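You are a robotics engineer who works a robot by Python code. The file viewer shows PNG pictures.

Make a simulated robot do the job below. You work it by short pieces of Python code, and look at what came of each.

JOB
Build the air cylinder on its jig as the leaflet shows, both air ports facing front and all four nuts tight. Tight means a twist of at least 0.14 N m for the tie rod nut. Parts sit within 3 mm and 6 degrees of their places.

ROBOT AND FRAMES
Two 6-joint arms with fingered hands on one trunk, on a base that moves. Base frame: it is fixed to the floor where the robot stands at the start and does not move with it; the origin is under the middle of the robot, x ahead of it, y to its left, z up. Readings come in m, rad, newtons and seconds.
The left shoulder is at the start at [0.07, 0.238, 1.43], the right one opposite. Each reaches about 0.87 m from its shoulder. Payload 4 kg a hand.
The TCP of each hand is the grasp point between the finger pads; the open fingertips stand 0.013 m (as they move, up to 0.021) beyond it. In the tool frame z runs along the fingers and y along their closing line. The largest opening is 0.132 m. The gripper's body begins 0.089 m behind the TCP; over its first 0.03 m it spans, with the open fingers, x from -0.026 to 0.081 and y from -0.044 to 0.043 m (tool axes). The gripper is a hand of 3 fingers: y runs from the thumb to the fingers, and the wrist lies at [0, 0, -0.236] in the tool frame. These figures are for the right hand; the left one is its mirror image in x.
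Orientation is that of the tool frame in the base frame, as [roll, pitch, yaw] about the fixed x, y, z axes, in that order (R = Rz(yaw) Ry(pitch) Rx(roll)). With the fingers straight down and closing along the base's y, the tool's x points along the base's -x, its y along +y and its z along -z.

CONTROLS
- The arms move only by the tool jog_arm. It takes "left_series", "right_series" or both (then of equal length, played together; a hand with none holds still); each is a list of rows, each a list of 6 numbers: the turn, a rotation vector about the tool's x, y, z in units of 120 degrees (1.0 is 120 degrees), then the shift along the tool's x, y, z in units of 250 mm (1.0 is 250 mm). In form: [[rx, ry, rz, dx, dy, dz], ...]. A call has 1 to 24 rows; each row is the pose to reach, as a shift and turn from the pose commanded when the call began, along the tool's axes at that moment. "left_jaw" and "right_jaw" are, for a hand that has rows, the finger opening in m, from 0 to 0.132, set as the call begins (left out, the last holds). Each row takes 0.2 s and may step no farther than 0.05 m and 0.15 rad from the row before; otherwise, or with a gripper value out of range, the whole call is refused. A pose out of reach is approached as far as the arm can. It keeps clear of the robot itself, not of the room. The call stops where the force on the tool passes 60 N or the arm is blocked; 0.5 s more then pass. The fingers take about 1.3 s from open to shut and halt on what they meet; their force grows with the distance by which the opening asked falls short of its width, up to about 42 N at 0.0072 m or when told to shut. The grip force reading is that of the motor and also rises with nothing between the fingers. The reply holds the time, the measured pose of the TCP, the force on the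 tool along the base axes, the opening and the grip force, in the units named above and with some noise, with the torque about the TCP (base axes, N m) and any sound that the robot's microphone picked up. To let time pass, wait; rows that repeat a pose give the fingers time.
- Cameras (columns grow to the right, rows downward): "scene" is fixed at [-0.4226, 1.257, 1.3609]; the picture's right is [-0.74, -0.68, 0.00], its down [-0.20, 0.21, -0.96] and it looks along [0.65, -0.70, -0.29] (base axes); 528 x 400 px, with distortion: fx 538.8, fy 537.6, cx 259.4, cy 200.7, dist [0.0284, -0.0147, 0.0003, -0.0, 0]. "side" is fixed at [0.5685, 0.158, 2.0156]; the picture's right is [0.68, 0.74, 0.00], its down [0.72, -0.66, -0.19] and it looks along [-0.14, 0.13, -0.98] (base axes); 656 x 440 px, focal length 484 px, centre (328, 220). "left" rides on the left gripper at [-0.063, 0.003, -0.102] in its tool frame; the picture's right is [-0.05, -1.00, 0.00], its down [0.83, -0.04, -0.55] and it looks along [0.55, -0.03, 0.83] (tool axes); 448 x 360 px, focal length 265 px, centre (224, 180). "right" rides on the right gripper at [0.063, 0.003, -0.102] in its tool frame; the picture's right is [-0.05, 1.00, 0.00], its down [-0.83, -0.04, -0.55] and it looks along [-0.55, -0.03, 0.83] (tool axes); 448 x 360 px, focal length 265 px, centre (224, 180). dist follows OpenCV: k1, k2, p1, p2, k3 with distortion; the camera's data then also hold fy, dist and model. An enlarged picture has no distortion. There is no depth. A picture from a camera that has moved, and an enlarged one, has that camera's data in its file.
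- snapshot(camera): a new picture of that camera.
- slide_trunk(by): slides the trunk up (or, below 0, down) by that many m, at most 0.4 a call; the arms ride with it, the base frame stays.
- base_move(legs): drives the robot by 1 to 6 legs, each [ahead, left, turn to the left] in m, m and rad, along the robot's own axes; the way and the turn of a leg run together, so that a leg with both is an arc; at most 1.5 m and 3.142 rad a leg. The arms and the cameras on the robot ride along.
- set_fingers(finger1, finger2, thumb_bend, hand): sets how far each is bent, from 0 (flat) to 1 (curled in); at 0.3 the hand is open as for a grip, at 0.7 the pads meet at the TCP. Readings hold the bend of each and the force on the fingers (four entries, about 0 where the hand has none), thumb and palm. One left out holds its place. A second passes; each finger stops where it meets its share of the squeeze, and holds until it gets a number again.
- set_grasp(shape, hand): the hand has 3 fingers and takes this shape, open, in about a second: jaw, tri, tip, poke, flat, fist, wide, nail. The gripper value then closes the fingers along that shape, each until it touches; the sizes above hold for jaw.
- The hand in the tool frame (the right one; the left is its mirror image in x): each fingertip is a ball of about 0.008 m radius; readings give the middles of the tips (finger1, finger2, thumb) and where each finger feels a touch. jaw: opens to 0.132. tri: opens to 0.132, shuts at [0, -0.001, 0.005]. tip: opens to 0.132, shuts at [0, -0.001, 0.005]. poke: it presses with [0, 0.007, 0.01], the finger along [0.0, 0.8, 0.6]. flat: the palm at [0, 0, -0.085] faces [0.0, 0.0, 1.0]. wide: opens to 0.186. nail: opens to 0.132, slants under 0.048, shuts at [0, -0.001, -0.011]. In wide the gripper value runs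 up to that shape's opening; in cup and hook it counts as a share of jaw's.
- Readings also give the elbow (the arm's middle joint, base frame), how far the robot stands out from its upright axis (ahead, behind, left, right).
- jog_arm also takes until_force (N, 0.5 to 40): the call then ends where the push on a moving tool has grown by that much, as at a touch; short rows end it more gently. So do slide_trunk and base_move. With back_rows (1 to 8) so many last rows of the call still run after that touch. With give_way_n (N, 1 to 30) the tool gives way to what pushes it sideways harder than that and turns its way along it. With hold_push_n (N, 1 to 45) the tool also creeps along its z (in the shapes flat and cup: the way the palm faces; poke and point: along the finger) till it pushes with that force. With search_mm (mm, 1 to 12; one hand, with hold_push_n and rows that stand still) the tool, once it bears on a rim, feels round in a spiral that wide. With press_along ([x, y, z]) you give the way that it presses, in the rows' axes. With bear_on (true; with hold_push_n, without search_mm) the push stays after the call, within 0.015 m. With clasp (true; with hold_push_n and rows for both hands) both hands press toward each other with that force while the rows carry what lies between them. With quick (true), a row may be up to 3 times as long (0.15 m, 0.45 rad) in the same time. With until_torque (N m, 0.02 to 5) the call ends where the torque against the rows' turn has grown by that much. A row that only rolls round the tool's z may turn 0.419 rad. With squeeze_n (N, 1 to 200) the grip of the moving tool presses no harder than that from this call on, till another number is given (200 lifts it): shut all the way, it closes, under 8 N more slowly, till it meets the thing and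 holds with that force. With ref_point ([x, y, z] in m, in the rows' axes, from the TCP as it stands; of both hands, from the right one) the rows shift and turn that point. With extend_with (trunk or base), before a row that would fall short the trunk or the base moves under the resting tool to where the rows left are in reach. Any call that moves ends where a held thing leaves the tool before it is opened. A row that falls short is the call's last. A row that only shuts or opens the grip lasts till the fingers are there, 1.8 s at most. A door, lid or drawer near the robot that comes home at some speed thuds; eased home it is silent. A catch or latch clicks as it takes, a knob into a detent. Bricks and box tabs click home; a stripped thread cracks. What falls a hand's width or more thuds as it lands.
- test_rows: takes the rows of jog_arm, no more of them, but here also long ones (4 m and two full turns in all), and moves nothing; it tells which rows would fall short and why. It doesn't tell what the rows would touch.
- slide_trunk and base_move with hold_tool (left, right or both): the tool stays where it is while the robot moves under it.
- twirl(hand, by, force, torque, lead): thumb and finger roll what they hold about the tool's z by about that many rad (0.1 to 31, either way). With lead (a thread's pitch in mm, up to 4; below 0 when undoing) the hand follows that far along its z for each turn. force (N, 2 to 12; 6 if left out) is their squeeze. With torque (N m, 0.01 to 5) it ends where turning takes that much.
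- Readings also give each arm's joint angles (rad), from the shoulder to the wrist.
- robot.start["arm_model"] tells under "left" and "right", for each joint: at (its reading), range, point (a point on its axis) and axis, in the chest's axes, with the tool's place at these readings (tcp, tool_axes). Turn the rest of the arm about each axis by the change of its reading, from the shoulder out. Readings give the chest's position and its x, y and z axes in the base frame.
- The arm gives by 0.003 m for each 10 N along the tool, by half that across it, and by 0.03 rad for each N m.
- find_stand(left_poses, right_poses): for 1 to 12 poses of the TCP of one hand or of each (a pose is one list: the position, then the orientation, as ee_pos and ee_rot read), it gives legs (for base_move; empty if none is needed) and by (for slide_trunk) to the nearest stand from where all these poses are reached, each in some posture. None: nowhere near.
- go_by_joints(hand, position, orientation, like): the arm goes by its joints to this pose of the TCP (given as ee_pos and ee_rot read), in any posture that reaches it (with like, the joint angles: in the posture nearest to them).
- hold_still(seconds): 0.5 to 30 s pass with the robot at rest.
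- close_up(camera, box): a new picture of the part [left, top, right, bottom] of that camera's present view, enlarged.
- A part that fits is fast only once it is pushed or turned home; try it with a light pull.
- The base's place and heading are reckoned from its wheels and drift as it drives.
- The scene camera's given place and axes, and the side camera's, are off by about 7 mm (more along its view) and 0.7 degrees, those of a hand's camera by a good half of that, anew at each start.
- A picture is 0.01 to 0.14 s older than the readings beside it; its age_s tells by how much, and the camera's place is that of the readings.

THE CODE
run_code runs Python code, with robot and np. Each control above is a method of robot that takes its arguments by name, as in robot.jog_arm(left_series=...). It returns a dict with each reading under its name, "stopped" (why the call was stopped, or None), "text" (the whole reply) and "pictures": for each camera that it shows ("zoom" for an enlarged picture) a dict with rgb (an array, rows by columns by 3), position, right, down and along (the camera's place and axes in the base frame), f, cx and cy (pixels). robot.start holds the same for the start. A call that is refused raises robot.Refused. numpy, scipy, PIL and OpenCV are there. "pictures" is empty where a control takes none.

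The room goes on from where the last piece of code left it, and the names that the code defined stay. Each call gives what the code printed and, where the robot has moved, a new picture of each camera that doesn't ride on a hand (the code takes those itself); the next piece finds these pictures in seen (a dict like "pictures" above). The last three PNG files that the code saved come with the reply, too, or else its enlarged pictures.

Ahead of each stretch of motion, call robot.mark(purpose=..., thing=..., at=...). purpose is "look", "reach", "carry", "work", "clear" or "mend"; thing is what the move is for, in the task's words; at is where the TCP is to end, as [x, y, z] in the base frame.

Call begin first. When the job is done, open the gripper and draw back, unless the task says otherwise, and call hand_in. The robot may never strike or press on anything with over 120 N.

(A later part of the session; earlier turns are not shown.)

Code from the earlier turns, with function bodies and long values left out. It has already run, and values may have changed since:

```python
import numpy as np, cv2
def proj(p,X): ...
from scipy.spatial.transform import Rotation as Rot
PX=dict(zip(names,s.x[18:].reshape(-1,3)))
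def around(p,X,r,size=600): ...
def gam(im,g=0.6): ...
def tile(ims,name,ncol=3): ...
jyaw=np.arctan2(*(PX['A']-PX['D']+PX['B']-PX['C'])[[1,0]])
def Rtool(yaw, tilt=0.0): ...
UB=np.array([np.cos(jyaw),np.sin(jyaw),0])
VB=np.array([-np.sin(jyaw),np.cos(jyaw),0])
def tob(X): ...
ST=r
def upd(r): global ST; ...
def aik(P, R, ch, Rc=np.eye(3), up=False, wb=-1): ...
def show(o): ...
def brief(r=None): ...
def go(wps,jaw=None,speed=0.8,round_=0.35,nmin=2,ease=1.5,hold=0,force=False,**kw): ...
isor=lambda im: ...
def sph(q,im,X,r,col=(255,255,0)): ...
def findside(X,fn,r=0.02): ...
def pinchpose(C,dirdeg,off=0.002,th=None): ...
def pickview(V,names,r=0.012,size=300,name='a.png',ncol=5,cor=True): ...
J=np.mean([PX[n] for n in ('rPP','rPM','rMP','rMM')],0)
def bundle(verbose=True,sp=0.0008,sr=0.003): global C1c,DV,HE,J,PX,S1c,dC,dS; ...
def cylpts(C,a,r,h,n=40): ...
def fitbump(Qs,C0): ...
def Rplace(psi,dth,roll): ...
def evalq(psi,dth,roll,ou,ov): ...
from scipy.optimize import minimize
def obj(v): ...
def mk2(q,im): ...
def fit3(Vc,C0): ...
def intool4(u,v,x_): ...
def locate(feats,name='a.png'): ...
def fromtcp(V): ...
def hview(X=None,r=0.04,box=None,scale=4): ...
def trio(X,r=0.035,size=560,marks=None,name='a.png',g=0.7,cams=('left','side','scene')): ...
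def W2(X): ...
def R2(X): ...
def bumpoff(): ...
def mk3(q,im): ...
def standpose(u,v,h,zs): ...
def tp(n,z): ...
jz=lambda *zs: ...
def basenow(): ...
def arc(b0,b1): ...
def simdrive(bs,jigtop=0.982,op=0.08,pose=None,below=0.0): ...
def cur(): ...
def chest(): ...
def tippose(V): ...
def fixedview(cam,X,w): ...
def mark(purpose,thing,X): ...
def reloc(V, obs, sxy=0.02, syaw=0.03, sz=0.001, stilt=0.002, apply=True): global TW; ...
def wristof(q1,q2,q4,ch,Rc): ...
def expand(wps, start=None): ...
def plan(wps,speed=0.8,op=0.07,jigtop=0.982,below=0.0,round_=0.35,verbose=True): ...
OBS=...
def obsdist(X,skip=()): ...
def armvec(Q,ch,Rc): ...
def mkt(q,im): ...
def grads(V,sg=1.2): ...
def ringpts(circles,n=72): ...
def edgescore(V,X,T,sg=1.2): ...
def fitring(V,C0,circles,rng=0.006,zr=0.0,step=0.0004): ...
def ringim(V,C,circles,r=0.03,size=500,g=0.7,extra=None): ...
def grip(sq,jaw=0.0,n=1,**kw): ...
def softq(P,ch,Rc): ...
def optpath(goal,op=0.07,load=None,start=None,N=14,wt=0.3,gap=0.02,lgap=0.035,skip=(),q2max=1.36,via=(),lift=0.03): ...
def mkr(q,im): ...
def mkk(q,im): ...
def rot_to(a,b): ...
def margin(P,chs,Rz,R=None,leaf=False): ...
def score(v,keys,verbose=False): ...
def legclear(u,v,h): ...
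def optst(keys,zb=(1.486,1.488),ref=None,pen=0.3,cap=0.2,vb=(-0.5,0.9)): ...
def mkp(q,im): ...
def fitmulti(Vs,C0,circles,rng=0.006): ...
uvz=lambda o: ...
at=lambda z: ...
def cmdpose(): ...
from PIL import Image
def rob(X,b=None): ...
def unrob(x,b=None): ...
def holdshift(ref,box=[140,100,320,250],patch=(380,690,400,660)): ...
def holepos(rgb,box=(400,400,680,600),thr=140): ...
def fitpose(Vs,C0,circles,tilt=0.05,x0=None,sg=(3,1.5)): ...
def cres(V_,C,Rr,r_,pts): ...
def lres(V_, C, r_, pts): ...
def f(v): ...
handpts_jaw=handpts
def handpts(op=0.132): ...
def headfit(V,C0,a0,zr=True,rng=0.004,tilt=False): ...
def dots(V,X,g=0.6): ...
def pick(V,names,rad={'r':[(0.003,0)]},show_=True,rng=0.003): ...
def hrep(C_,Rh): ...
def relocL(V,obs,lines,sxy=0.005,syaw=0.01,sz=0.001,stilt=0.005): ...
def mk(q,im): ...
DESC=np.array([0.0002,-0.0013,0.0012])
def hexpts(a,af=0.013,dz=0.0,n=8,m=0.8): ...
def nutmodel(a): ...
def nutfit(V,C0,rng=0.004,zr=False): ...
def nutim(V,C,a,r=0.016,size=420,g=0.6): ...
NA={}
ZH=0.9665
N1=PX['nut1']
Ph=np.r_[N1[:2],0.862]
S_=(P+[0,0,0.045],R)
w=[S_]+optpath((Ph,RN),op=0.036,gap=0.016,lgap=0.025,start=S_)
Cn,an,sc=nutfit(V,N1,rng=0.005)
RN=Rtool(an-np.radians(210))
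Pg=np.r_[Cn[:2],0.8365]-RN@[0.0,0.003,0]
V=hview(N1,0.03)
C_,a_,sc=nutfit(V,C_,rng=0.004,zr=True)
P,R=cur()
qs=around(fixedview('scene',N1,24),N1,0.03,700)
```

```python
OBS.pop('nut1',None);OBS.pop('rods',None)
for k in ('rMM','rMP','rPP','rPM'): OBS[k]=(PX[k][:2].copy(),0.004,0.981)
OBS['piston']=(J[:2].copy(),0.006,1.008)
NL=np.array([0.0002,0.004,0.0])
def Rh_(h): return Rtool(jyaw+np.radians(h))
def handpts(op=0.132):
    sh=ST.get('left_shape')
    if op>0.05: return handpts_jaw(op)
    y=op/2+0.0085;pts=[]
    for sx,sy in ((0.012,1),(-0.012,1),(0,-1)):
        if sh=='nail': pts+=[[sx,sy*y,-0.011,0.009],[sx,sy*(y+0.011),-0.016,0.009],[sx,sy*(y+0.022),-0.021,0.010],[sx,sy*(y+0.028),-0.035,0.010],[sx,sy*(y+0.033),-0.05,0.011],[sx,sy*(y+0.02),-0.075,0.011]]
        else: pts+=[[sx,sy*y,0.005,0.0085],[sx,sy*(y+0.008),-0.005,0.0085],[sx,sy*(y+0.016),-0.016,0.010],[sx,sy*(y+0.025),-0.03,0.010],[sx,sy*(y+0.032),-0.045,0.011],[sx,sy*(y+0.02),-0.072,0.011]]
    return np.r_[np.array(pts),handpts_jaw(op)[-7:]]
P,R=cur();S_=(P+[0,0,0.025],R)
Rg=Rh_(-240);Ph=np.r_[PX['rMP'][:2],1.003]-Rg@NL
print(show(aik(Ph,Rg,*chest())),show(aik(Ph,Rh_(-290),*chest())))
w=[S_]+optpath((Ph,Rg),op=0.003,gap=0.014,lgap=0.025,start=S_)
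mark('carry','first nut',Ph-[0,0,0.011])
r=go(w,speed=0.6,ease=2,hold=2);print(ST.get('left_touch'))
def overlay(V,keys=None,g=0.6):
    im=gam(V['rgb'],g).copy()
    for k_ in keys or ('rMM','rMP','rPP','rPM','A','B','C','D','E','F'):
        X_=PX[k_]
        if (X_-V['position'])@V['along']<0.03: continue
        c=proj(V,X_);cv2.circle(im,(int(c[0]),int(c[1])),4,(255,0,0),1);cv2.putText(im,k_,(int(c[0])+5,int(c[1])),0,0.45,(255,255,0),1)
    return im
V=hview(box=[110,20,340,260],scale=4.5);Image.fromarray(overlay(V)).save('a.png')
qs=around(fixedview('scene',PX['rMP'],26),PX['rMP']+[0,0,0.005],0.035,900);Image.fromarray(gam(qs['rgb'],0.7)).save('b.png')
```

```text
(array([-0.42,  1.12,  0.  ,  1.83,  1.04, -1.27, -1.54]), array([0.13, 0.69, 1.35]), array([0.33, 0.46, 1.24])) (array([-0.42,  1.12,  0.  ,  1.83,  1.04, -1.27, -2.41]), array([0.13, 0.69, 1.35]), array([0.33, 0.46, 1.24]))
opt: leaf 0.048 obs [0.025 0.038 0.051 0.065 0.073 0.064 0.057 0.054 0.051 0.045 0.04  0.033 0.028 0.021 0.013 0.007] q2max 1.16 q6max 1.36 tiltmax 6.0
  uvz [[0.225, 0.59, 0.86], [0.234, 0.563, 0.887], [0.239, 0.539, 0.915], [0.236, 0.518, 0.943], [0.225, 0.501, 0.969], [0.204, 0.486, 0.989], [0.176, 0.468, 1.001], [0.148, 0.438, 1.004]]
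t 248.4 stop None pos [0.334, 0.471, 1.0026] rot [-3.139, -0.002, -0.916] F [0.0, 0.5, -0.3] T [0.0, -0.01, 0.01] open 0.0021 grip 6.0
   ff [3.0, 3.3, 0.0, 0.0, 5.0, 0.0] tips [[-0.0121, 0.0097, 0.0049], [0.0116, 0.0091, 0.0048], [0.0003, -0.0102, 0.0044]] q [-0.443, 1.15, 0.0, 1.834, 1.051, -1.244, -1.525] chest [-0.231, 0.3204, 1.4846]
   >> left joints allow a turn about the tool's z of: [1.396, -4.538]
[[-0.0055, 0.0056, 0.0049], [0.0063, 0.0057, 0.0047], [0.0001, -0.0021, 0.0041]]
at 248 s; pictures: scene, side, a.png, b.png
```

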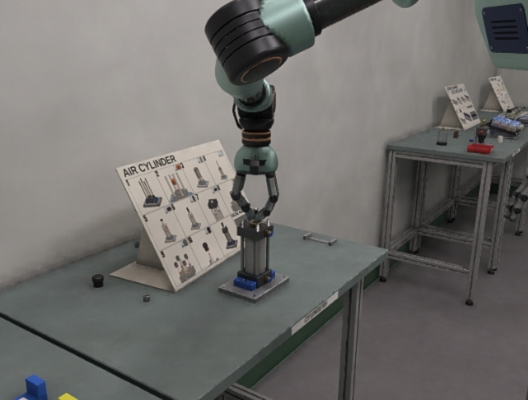

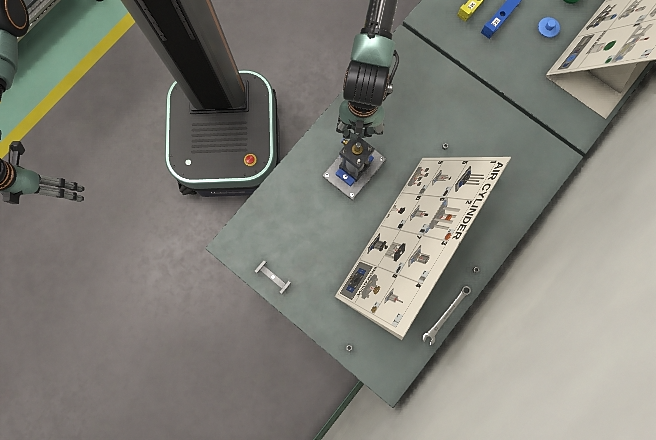

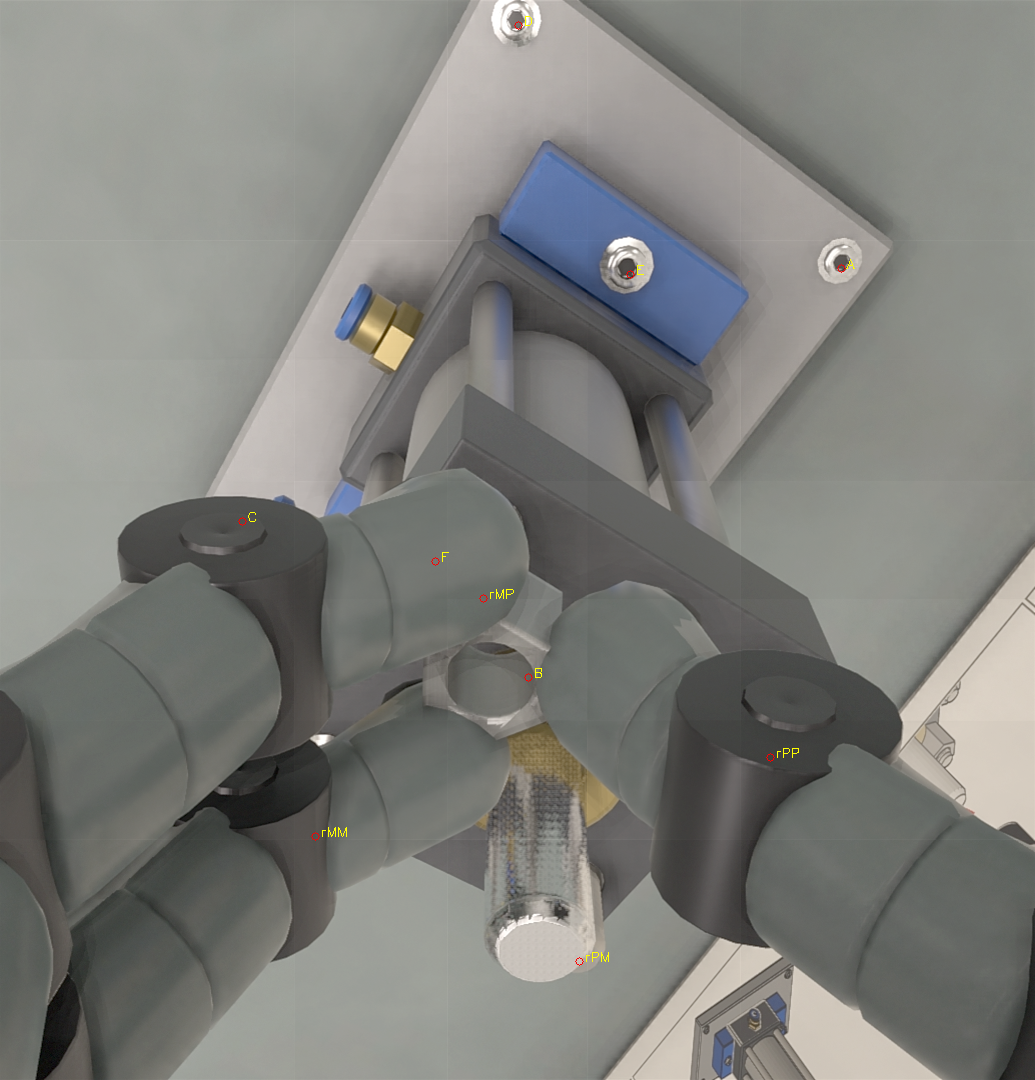

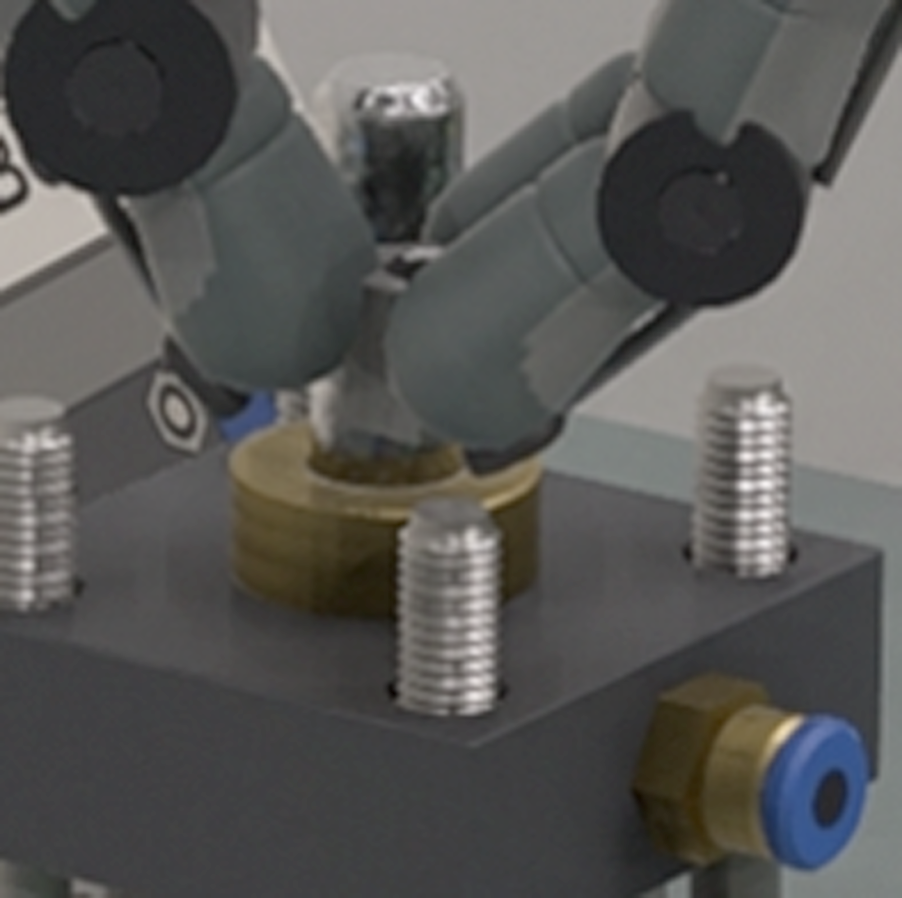

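```python
ah_=jyaw+np.radians(0.4);uh=np.array([np.cos(ah_),np.sin(ah_),0]);vh=np.array([-np.sin(ah_),np.cos(ah_),0])
for nm,(su,sv) in dict(MM=(-1,-1),MP=(-1,1),PP=(1,1),PM=(1,-1)).items():
    PX['c'+nm]=np.r_[J[:2],ZH]+0.0285*(su*uh+sv*vh);PX['b'+nm]=PX['c'+nm]-[0,0,0.019]
PX['rodtop']=np.r_[J[:2],1.0082]
print('scene',[proj(qs,PX[k]).round(0) for k in ('cMP','cMM','rMP','rMM','rodtop')],'seen 475,745 882,548 451,511 745,378 390,72')
Vc=reloc(V,[('D',516,20),('E',627,267),('A',841,262),('cMP',463,440),('bMP',467,384),('bPP',808,598),('rodtop',540,950)],sxy=0.005,syaw=0.01,sz=0.001,stilt=0.004,apply=False)
P,R=cur()
def nuttop(V,C0,rng=0.003,zr=0.0):
    return fitring(V,C0,[(0.0043,0)],rng=rng,zr=zr,step=0.0003)
dcam=Vc['position']-V['position']
Cn,sc=nuttop(Vc,P+dcam+R@[0.0002,0.004,0.0010]);print(sc,'nut in tool',R.T@(Cn-P-dcam),'nut - rod',((tob(Cn)-tob(PX['rMP']))*1000).round(1))
print('scene nut top pred',proj(qs,Cn).round(0))
tile([ringim(Vc,Cn,[(0.0043,0),(0.0043,-0.0115)],r=0.014,size=700),ringim(qs,Cn,[(0.0043,0),(0.0075,-0.0115),(0.0075,0)],r=0.014,size=700)],'a.png')
```

```text
scene [array([479., 740.]), array([881., 546.]), array([455., 515.]), array([746., 383.]), array([393.,  73.])] seen 475,745 882,548 451,511 745,378 390,72
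reloc [0.0016, -0.0016, -0.0009, 0.005, 0.0017, 0.0013] sd [0.0002, 0.0002, 0.0003, 0.0016, 0.0016, 0.003] res [[0.2, -3.2], [1.5, 1.1], [0.1, 0.9], [-1.4, -0.1], [-1.1, 2.5], [-0.6, 0.8], [1.7, -1.9]]
0.7781933011824098 nut in tool [-0.00026303  0.00380948  0.00099957] nut - rod [ 0.9  0.6 19.9]
scene nut top pred [444. 271.]
at 248 s; pictures: a.png
```

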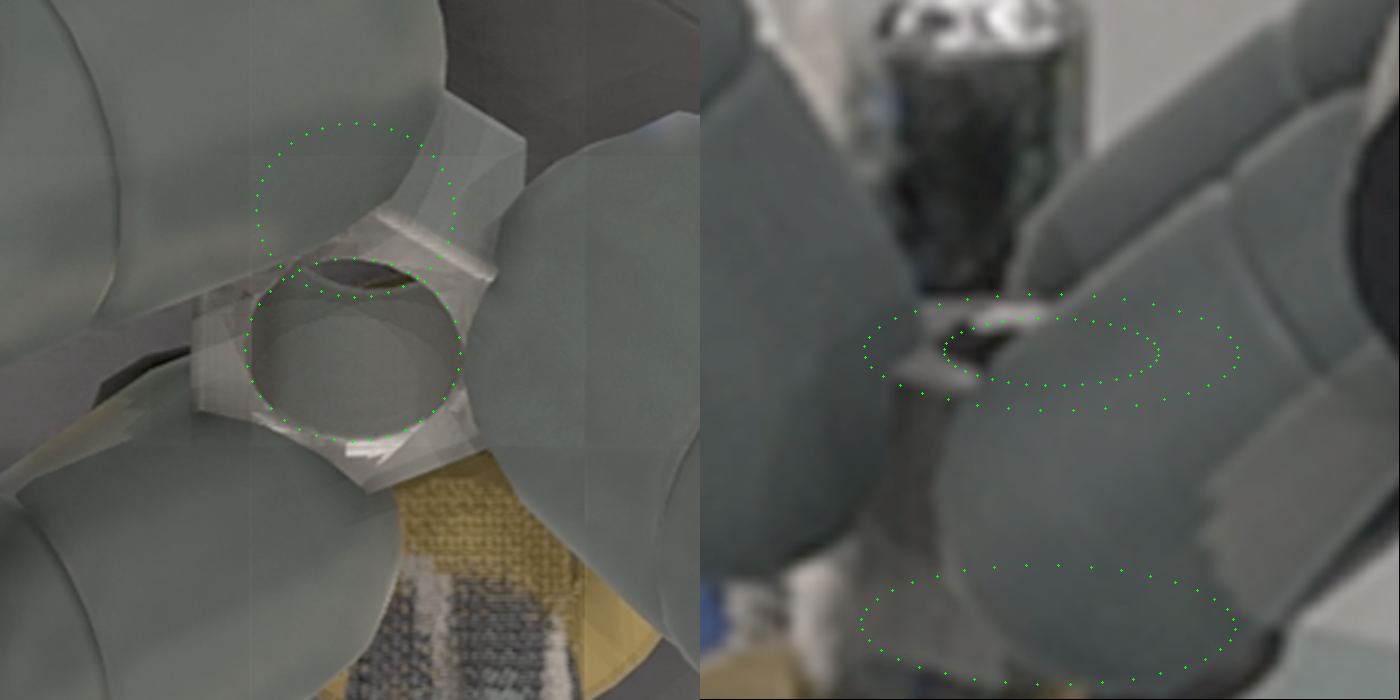

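```python
P,R=cur();e=tob(cmdpose()[0])-tob(P)
dv=np.array([-0.0009,-0.0006,0])-(e-DESC)*[1,1,0]*0.7;print('shift',dv*1000)
d=dv[0]*UB+dv[1]*VB;P0n=P.copy()
r=go([(P+d-[0,0,0.002],R),(P+d-[0,0,0.017],R)],speed=0.03,ease=0,round_=0.01,until_force=2.5)
print((tob(cur()[0])-tob(P))*1000,ST.get('left_touch'))
V=hview(box=[110,20,340,260],scale=4.5);Image.fromarray(overlay(V)).save('a.png')
qs=around(fixedview('scene',PX['rMP'],26),PX['rMP']+[0,0,0.005],0.035,900);Image.fromarray(gam(qs['rgb'],0.7)).save('b.png')
```

```text
cmd-meas mm [ 1.1 -2.  -0.1] mrad [ 1.4  0.3 -0.5] rms 0.8
shift [-1.29976514  0.0118426   0.        ]
t 251.3 stop None pos [0.334, 0.4697, 0.986] rot [-3.139, -0.002, -0.916] F [0.0, 0.6, 0.5] T [-0.01, 0.0, -0.02] open 0.0021 grip 6.2
   ff [3.2, 3.5, 0.1, 0.0, 5.0, 0.0] tips [[-0.0121, 0.0097, 0.0049], [0.0116, 0.0091, 0.0048], [0.0003, -0.0102, 0.0044]] q [-0.4, 1.049, 0.0, 1.796, 0.977, -1.288, -1.576] chest [-0.2312, 0.3204, 1.4846]
   >> left joints allow a turn about the tool's z of: [1.396, -4.538]
[ -0.17266387  -1.28848251 -16.6       ] [[-0.006, 0.0053, 0.005], [0.0063, 0.0059, 0.0047], [-0.0006, -0.003, 0.0038]]
at 251 s; pictures: scene, side, a.png, b.png
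```

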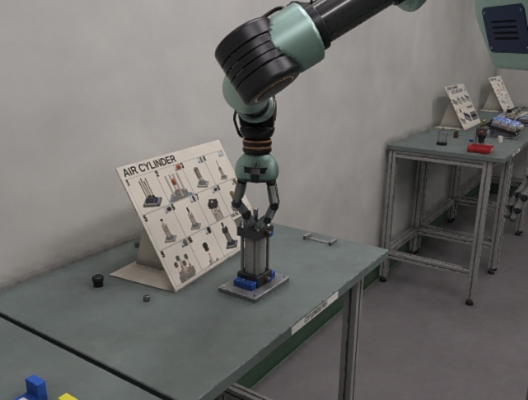

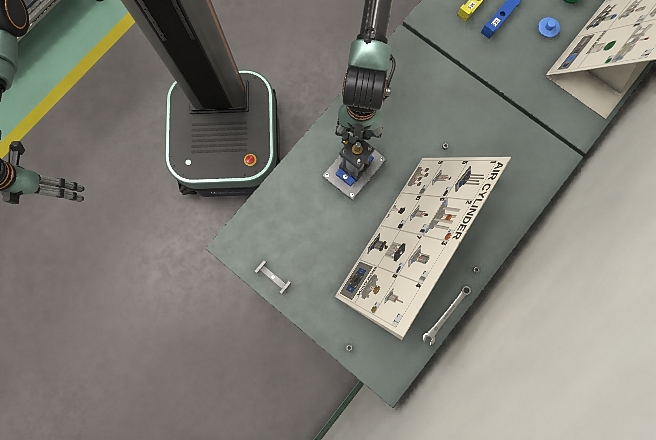

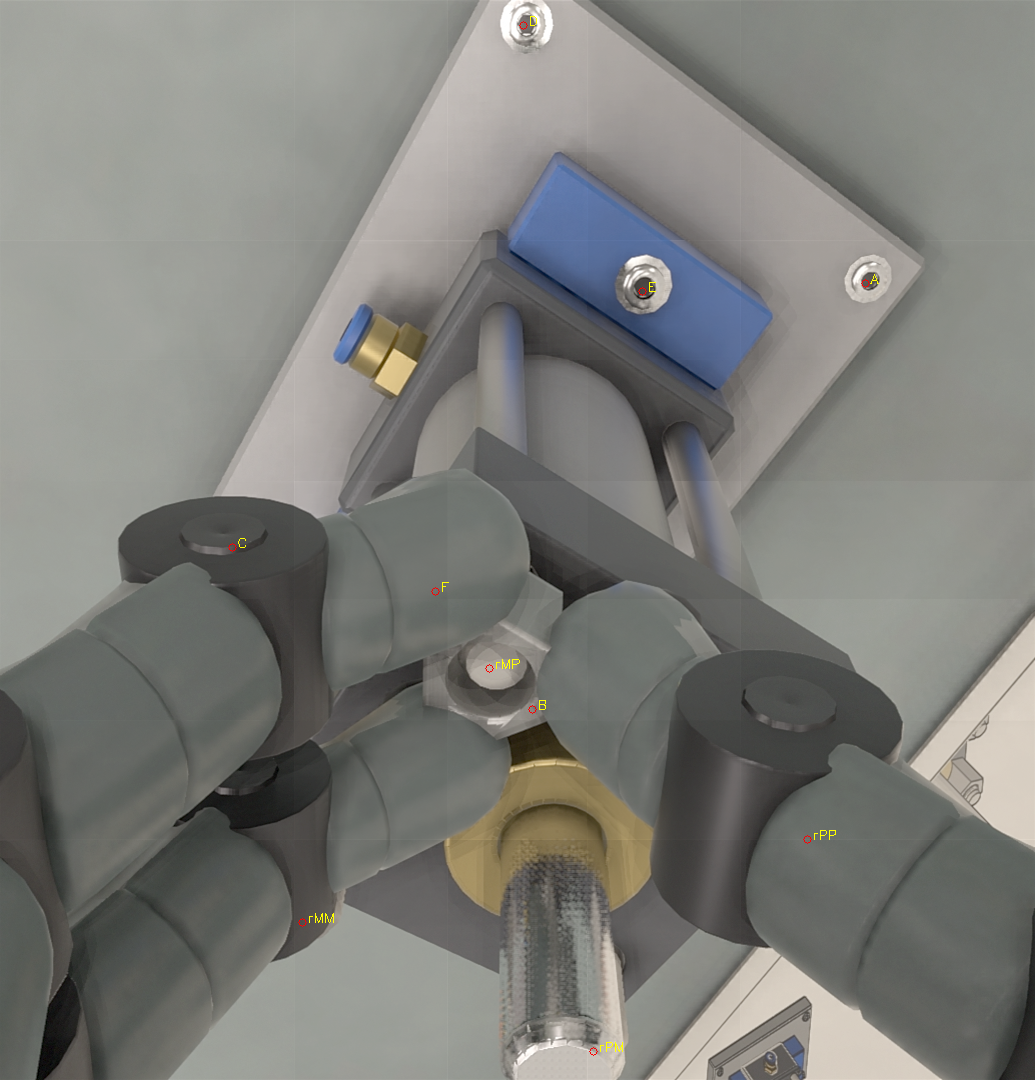

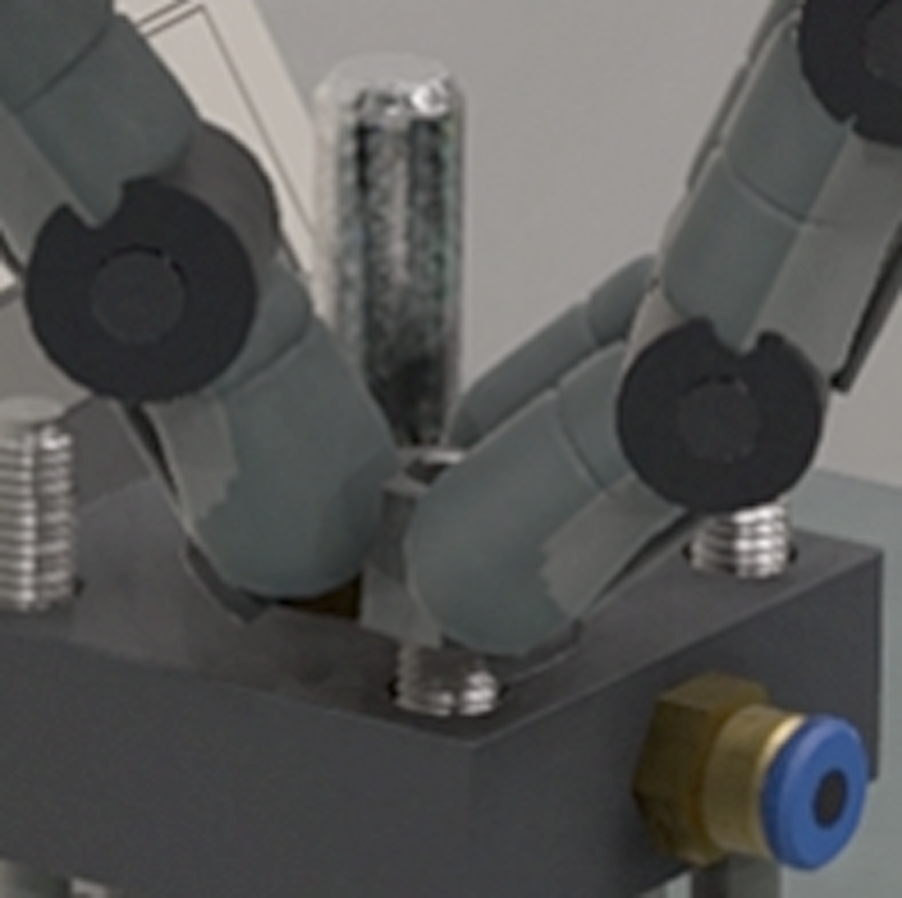

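```python
P,R=cur()
r=go([(P-[0,0,0.008],R)],speed=0.02,ease=0,until_force=2.5)
print((tob(cur()[0])-tob(P))*1000,ST.get('left_touch'))
V=hview(box=[160,110,290,240],scale=6)
qs=around(fixedview('scene',PX['rMP'],20),PX['rMP']-[0,0,0.005],0.025,780);tile([gam(V['rgb'],0.6),gam(qs['rgb'],0.6)],'a.png')
```

```text
t 252.9 stop stopped in row 6 (left hand): the force on the tool changed by as much as was asked; the commanded pose now lies on the row's line, as far along as the tool got pos [0.3334, 0.4701, 0.9841] rot [-3.139, -0.002, -0.916] F [-0.4, -0.3, 2.6] T [-0.03, -0.01, 0.0] open 0.002 grip 6.0
   ff [4.1, 3.8, 0.1, 0.0, 6.0, 0.0] tips [[-0.0121, 0.0077, 0.0047], [0.0116, 0.0091, 0.0048], [0.0003, -0.0102, 0.0044]] q [-0.393, 1.033, 0.0, 1.787, 0.967, -1.292, -1.587] chest [-0.2315, 0.3205, 1.4846]
   >> left joints allow a turn about the tool's z of: [1.396, -4.538] | stopped in row 6 (left hand): the force on the tool changed by as much as was asked; the commanded pose now lies on the row's line, as far along as the tool got
[-0.54155689  0.47614718 -1.9       ] [[-0.0062, 0.0054, 0.0051], [0.0069, 0.0064, 0.0051], [0.0, -0.0034, 0.0043]]
at 253 s; pictures: scene, side, a.png
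```

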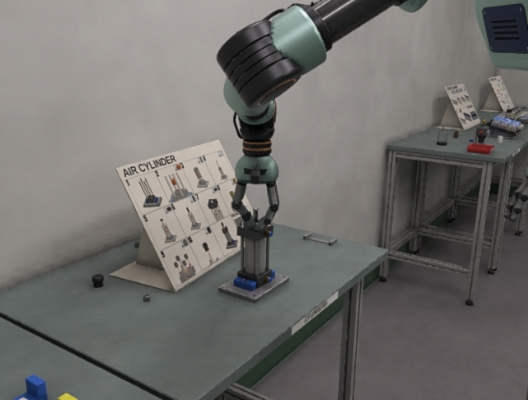

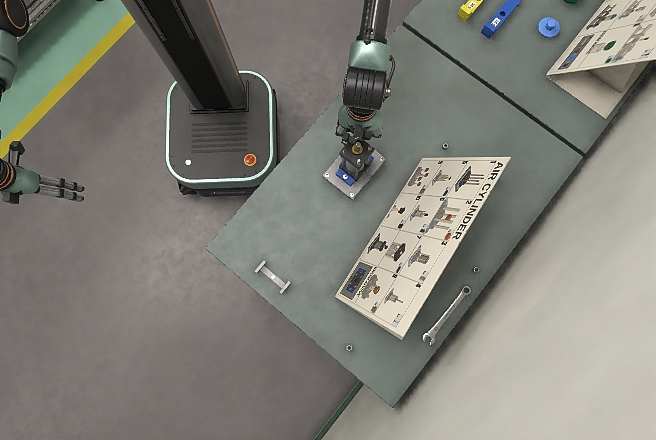

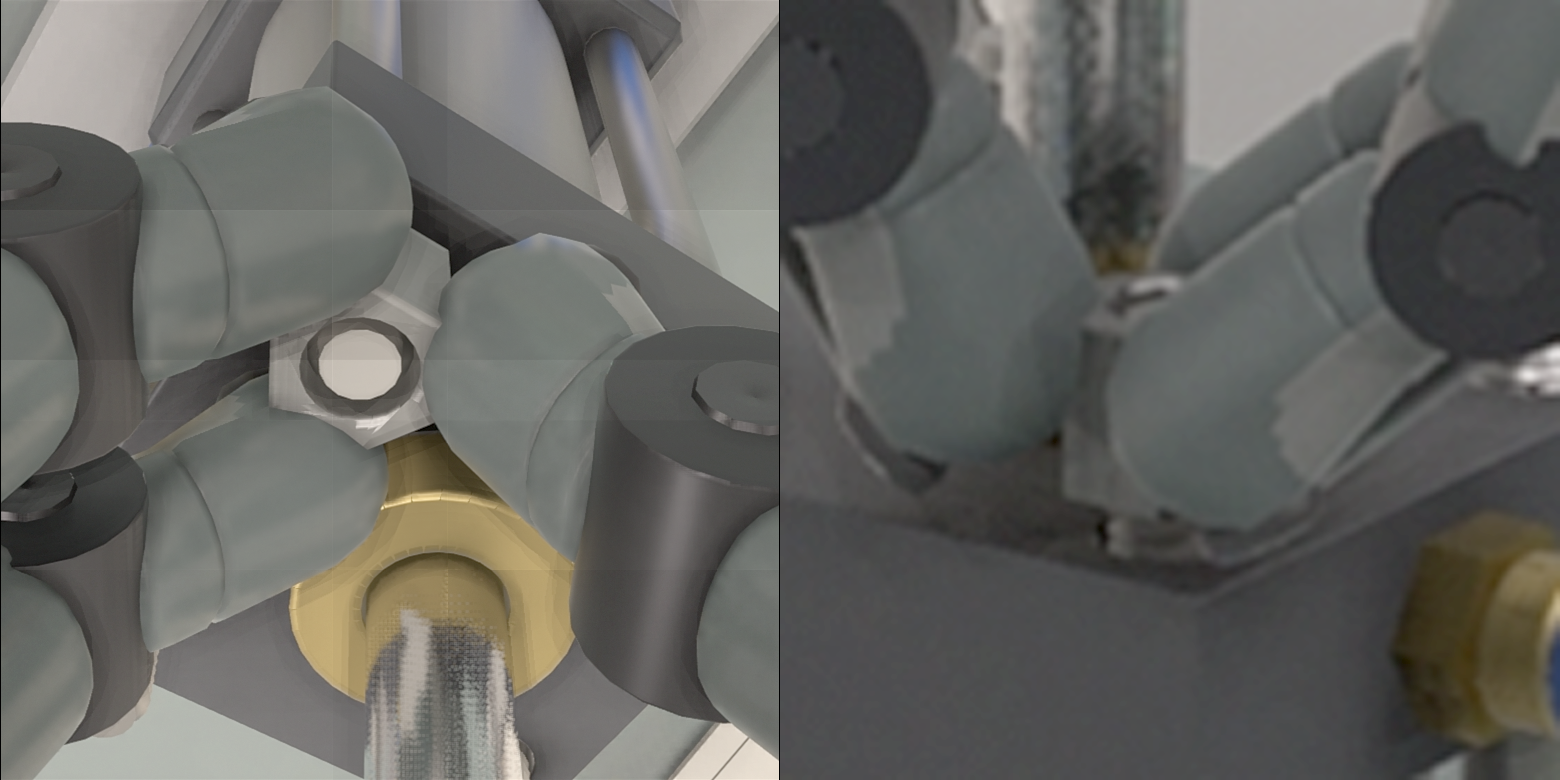

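```python
P,R=cur();mark('work','first nut (screw down)',P-[0,0,0.004])
ref=V['rgb'].copy()
r=upd(robot.twirl(hand='left',by=0.6,force=6,lead=1.25));brief();print(ST.get('left_touch'),ST['left_bend'])
P2,R2_=cur();print((tob(P2)-tob(P))*1000,Rot.from_matrix(R.T@R2_).as_rotvec())
V=hview(box=[160,110,290,240],scale=6)
qs=around(fixedview('scene',PX['rMP'],20),PX['rMP']-[0,0,0.005],0.025,780);tile([gam(V['rgb'],0.6),gam(qs['rgb'],0.6)],'a.png')
```

```text
t 258.7 stop None pos [0.3343, 0.4685, 0.983] rot [3.141, -0.001, -1.515] F [0.0, -0.3, 0.7] T [0.0, 0.0, 0.02] open 0.0066 grip 0.0
   ff [0.0, 0.6, 0.0, 0.1, 0.0, 0.0] tips [[-0.0122, 0.0106, 0.0052], [0.0125, 0.0117, 0.0045], [0.0, -0.0129, 0.0046]] q [-0.387, 1.026, 0.0, 1.785, 0.965, -1.299, -2.189] chest [-0.2312, 0.3202, 1.4846]
   >> fingers rolled: 0.593 | strokes: 1
[None, [0.0052, 0.0083, 0.0048], None] [0.68, 0.68, 0.68]
[ 0.67951697 -1.70536116 -1.1       ] [-0.00398799 -0.00037092  0.59900041]
at 259 s; pictures: scene, side, a.png
```

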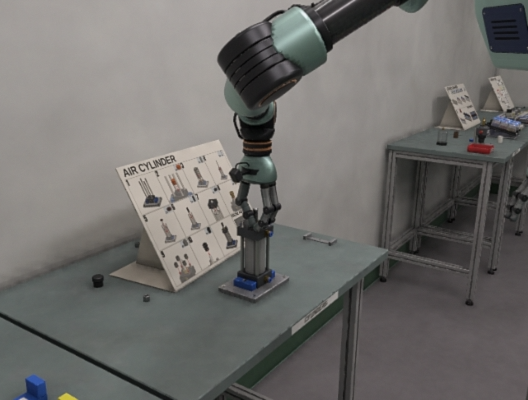

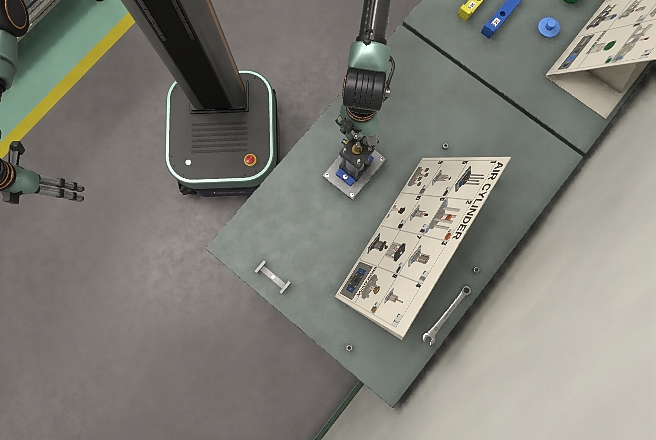

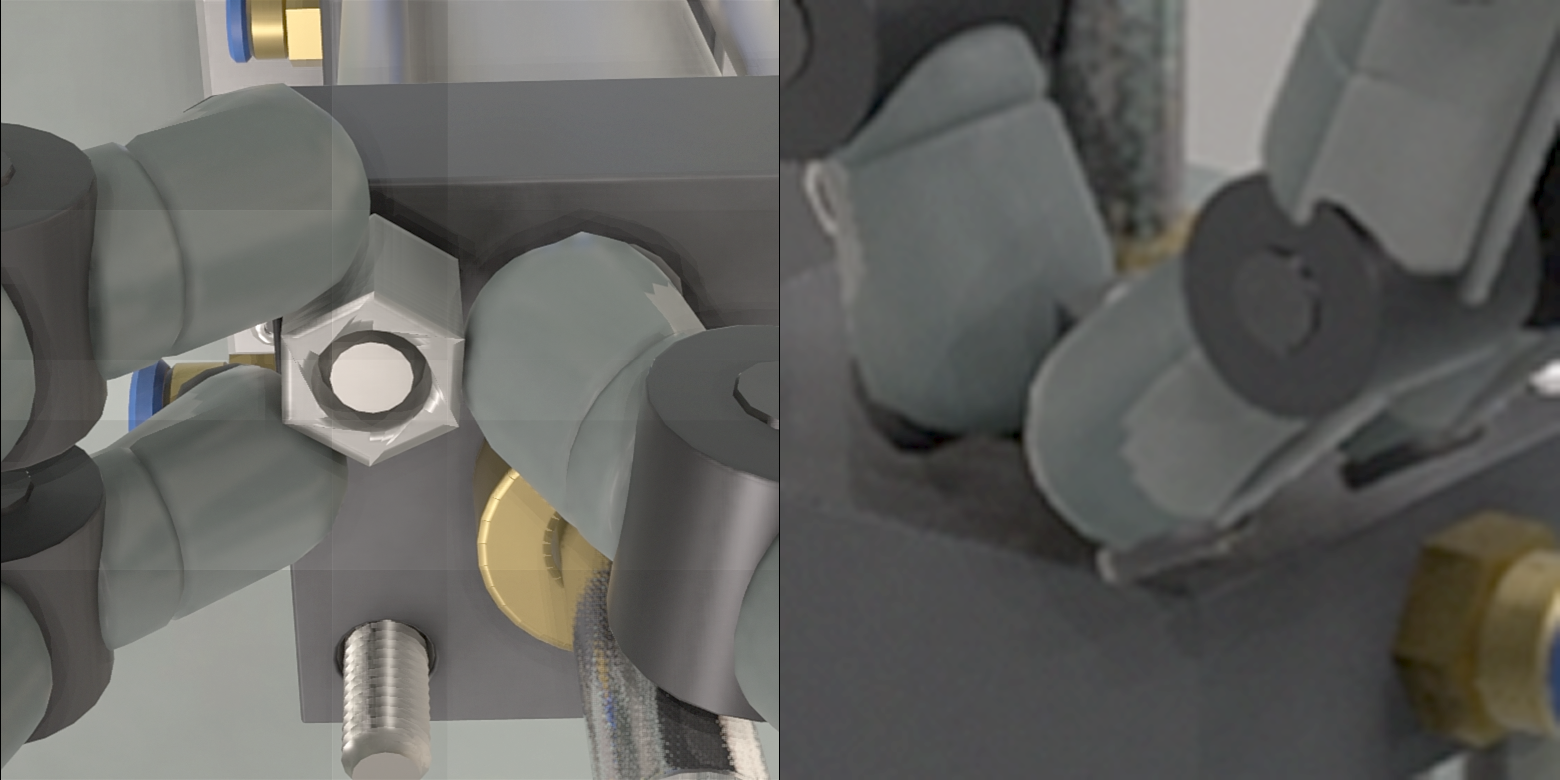

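```python
def nutstate(k,show_=True,name='a.png',zt=None):
    # nut and tie-rod tip as seen by the hand camera; the tip is taken at its known height
    P,R=cur();T0=np.r_[(P+R@[0,0.003,0])[:2],0.981]
    V=hview(T0,0.017,scale=6)
    Ct,s1=fitring(V,T0,[(0.003,0)],rng=0.004,step=0.0003)
    best=(-1,)
    for dz in np.arange(-0.005,0.0031,0.0002):
        for a in np.radians(np.arange(0,60,2)):
            X,T=hexpts(a,0.013,dz-0.0003);sc=edgescore(V,Ct+X,T,1.5)
            if sc>best[0]: best=(sc,dz,a)
    def f(v):
        X,T=hexpts(v[1]/10,0.013,v[0]/1000-0.0003);return -edgescore(V,Ct+X+R@[0,v[2]/1000,0],T,1.3)
    v=np.array([best[1]*1000,best[2]*10,0]);o=minimize(f,v,method='Nelder-Mead',options=dict(xatol=0.01,fatol=1e-5,initial_simplex=v+np.r_[np.zeros((1,3)),np.eye(3)*0.2]));v=o.x
    h=np.arctan2(-R[1,0],-R[0,0]);od=PX[k]-J;phi=(np.degrees(h-np.arctan2(od[1],od[0]))+180)%360-180
    ph=(np.degrees(v[1]/10-h-np.pi/2)+30)%60-30;x_=R.T@(Ct-P)
    print('  axis in tool mm',(x_*1000).round(1),'nut top-rod top',round(v[0],2),'hex phase',round(ph,1),'abs',round(np.degrees(v[1]/10-jyaw)%60,1),'phi',round(phi,1),'scores',round(s1,2),round(-o.fun,2))
    im=dots(V,np.r_[Ct+hexpts(v[1]/10,0.013,v[0]/1000-0.0003)[0]+R@[0,v[2]/1000,0],Ct+ringpts([(0.003,0)],20)[0]])
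    if show_: Image.fromarray(im).save(name)
    return dict(x=x_,dz=v[0],ph=ph,phi=phi,im=im)
s_=nutstate('rMP')
try:
    print(robot.test_rows(left_series=[[0,0,-0.349*k/np.radians(120),0,0,0] for k in (1,2,3)],ref_point=[0,0.003,0])['text'][:300])
except Exception as e_: print('err',e_)
```

```text
axis in tool mm [1.9 2.7 2. ] nut top-rod top 0.92 hex phase 2.3 abs 57.9 phi -49.9 scores 1.0 0.81
every row is in reach
left fingertips at the last pose, as now bent (base frame): [[0.317, 0.466, 0.978], [0.337, 0.455, 0.978], [0.338, 0.482, 0.978]]
at 259 s; pictures: scene, side, a.png
```

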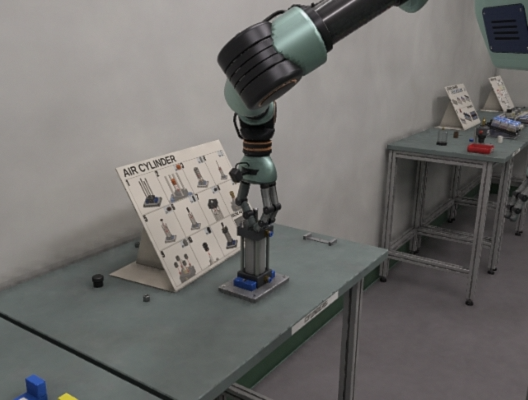

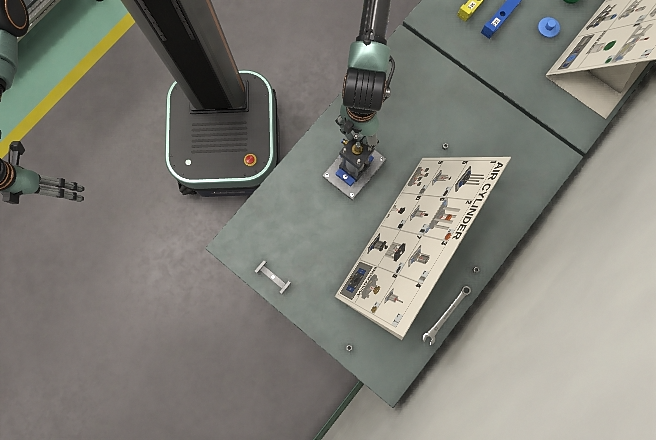

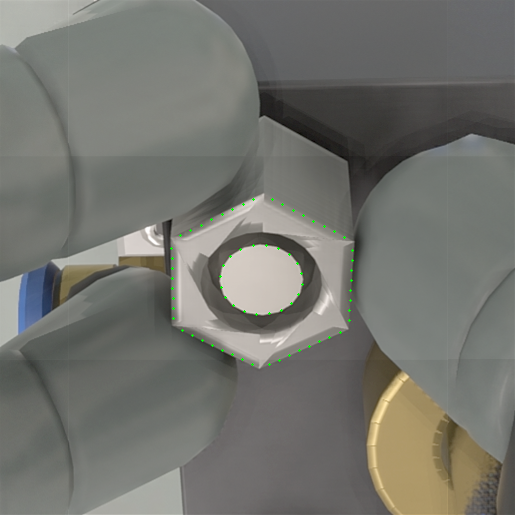

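```python
REF=[0.0,0.003,0.0]
def nuttorque(r=None):
    r=r or ST;R=Rot.from_euler('xyz',r['left_ee_rot']).as_matrix();F=np.array(r['left_force']);T=np.array(r['left_ft_torque'])
    return float((T-np.cross(R@REF,F))[2])
def short(tag):
    print(tag,'t',ST['clock'],'pos',ST['left_ee_pos'],'yaw',ST['left_ee_rot'][2],'F',ST['left_force'],'Tz',round(nuttorque(),3),'open',ST['left_opening'],'ff',ST['left_finger forces'][:5],ST.get('heard',''),ST['stopped'] or '')
def back(deg=60,shift=(0,0,0),jaw=0.013,n=3):
    if np.any(shift): n=int(np.ceil(np.radians(deg)/0.145))
    sh=np.array(shift,float)
    rows=[[0,0,0,0,0,0]]+[[0,0,-deg/120*k/n,*map(float,sh*min(1,2*k/n)/0.25)] for k in range(1,n+1)]
    upd(robot.jog_arm(left_series=rows,left_jaw=jaw,ref_point=REF));short(' back')
def turn(deg=60,sq=7,n=5,down=0.0,**kw):
    rows=[[0,0,0,0,0,0]]+[[0,0,deg/120*k/n,0,0,down*k/n/0.25] for k in range(1,n+1)]
    upd(robot.jog_arm(left_series=rows,left_jaw=0.0,squeeze_n=sq,ref_point=REF,**kw));short(' turn')
back(54,shift=(0.0012,-0.0003,-0.0016))
s1=nutstate('rMP')
turn(60,until_torque=0.15)
s2=nutstate('rMP');tile([s1['im'],s2['im']],'a.png')
```

```text
back t 261.0 pos [0.332, 0.4695, 0.9842] yaw -0.573 F [0.9, 0.1, 0.0] Tz -0.042 open 0.0122 ff [0.1, 0.1, 0.0, 0.0, 0.0]  
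  axis in tool mm [0.7 2.8 3.2] nut top-rod top 0.81 hex phase 7.5 abs 57.0 phi 4.0 scores 1.0 0.86
 turn t 262.9 pos [0.3349, 0.467, 0.9832] yaw -1.627 F [0.6, -0.6, 1.6] Tz 0.028 open 0.0026 ff [3.0, 2.9, 0.0, 0.1, 5.5]  
  axis in tool mm [0.3 2.9 2.2] nut top-rod top -3.07 hex phase 11.2 abs 0.4 phi -56.3 scores 1.0 0.35
at 263 s; pictures: scene, side, a.png
```

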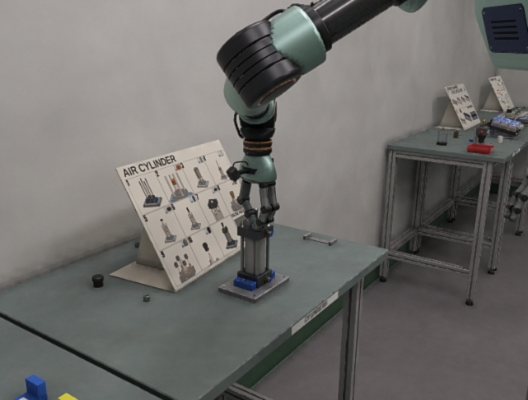

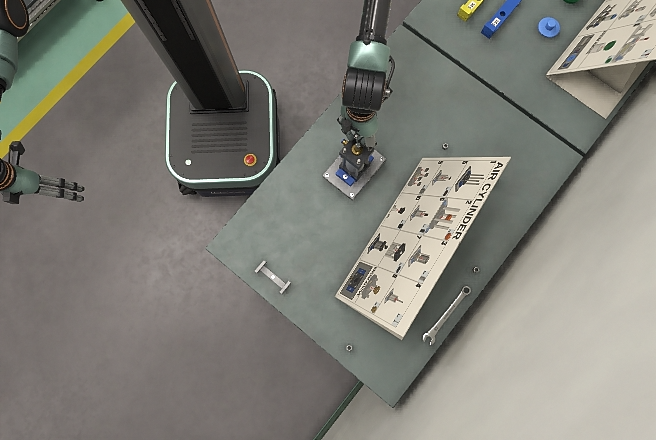

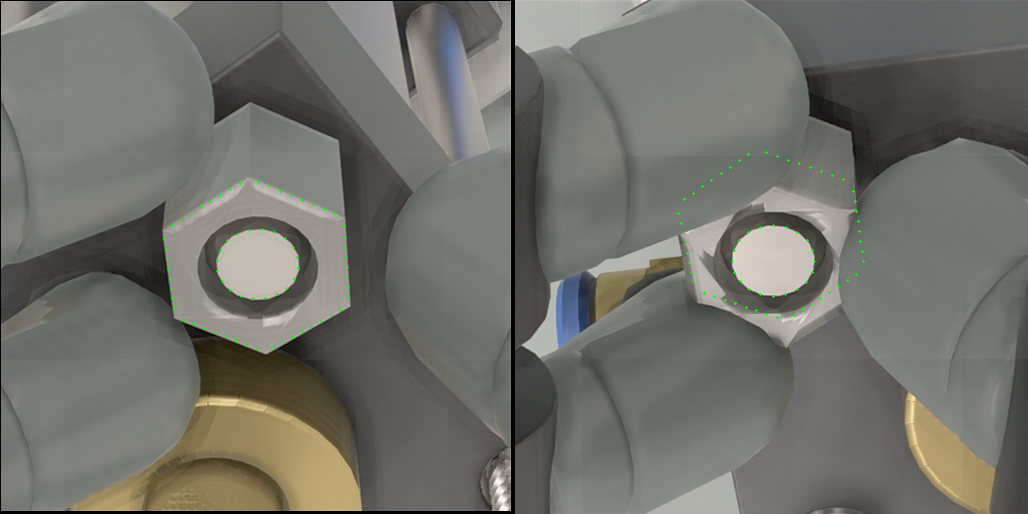

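```python
def nutstate(k,show_=False,name='a.png'):
    P,R=cur();T0=np.r_[(P+R@[0,0.003,0])[:2],0.981]
    V=hview(T0,0.017,scale=6)
    Ct,s1=fitring(V,T0,[(0.003,0)],rng=0.004,step=0.0003)
    def model(a,dz):
        X,T=hexpts(a,0.013,dz-0.0003);X2,T2=ringpts([(0.0043,dz)],48);return np.r_[X,X2],np.r_[T,T2]
    best=(-1,)
    for dz in np.arange(-0.005,0.0031,0.0002):
        for a in np.radians(np.arange(0,60,3)):
            X,T=model(a,dz);sc=edgescore(V,Ct+X,T,1.5)
            if sc>best[0]: best=(sc,dz,a)
    def f(v):
        X,T=model(v[1]/10,v[0]/1000);return -edgescore(V,Ct+X+R@[0,v[2]/1000,0],T,1.3)
    v=np.array([best[1]*1000,best[2]*10,0]);o=minimize(f,v,method='Nelder-Mead',options=dict(xatol=0.01,fatol=1e-5,initial_simplex=v+np.r_[np.zeros((1,3)),np.eye(3)*0.2]));v=o.x
    h=np.arctan2(-R[1,0],-R[0,0]);od=PX[k]-J;phi=(np.degrees(h-np.arctan2(od[1],od[0]))+180)%360-180
    ph=(np.degrees(v[1]/10-h-np.pi/2)+30)%60-30;x_=R.T@(Ct-P)
    print('  axis in tool mm',(x_*1000).round(1),'nut top-rod top',round(v[0],2),'hex phase',round(ph,1),'abs',round(np.degrees(v[1]/10-jyaw)%60,1),'phi',round(phi,1),'scores',round(s1,2),round(-o.fun,2))
    im=dots(V,np.r_[Ct+model(v[1]/10,v[0]/1000)[0][::2]+R@[0,v[2]/1000,0],Ct+ringpts([(0.003,0)],20)[0]])
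    if show_: Image.fromarray(im).save(name)
    return dict(x=x_,dz=v[0],ph=ph,phi=phi,im=cv2.resize(im,(400,400)))
ims=[]
nutstate('rMP')
for i in range(3):
    back(60);s1=nutstate('rMP');ims.append(s1['im'])
    if ST['stopped']: break
    turn(60,until_torque=0.15);s2=nutstate('rMP');ims.append(s2['im'])
    if ST['stopped']: break
tile(ims,'a.png')
```

```text
axis in tool mm [0.3 2.9 2.2] nut top-rod top 0.36 hex phase 14.1 abs 3.3 phi -56.3 scores 1.0 0.59
 back t 264.9 pos [0.3333, 0.4697, 0.9842] yaw -0.573 F [-1.1, 0.4, 0.3] Tz -0.027 open 0.013 ff [0.0, 0.1, 0.1, 0.0, 0.0]  
  axis in tool mm [0.2 2.8 3.2] nut top-rod top 0.46 hex phase 10.9 abs 0.4 phi 4.0 scores 1.0 0.92
 turn t 266.7 pos [0.3338, 0.466, 0.9845] yaw -1.619 F [-1.2, 0.5, 0.5] Tz 0.011 open 0.0029 ff [3.8, 2.9, 0.0, 0.0, 3.6]  
  axis in tool mm [0.5 3.7 3.5] nut top-rod top 0.22 hex phase 14.5 abs 4.1 phi -55.9 scores 1.0 0.56
 back t 268.6 pos [0.3328, 0.4698, 0.9848] yaw -0.57 F [0.2, 1.3, 0.6] Tz -0.018 open 0.0135 ff [0.0, 0.1, 0.1, 0.1, 0.0]  
  axis in tool mm [-0.1  3.3  3.8] nut top-rod top 0.3 hex phase 9.7 abs 59.4 phi 4.2 scores 1.0 0.9
 turn t 270.5 pos [0.3352, 0.4661, 0.9841] yaw -1.622 F [0.1, 0.1, 1.1] Tz 0.06 open 0.0034 ff [2.5, 3.1, 0.1, 0.1, 6.4]  
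  axis in tool mm [0.6 3.6 3.1] nut top-rod top 0.0 hex phase 28.3 abs 17.7 phi -56.1 scores 1.0 0.56
 back t 272.4 pos [0.3329, 0.4682, 0.9857] yaw -0.576 F [-0.6, 0.0, 0.5] Tz 0.012 open 0.0132 ff [0.0, 0.0, 0.1, 0.1, 0.0]  
  axis in tool mm [1.6 1.9 4.7] nut top-rod top -0.1 hex phase 11.6 abs 1.0 phi 3.9 scores 1.0 0.7
 turn t 274.3 pos [0.3327, 0.4669, 0.9837] yaw -1.623 F [0.6, 0.9, 0.4] Tz 0.023 open 0.0026 ff [3.6, 2.4, 0.0, 0.0, 5.2]  
  axis in tool mm [0.5 2.5 2.7] nut top-rod top -0.21 hex phase 13.8 abs 3.2 phi -56.1 scores 1.0 0.58
at 274 s; pictures: scene, side, a.png
```

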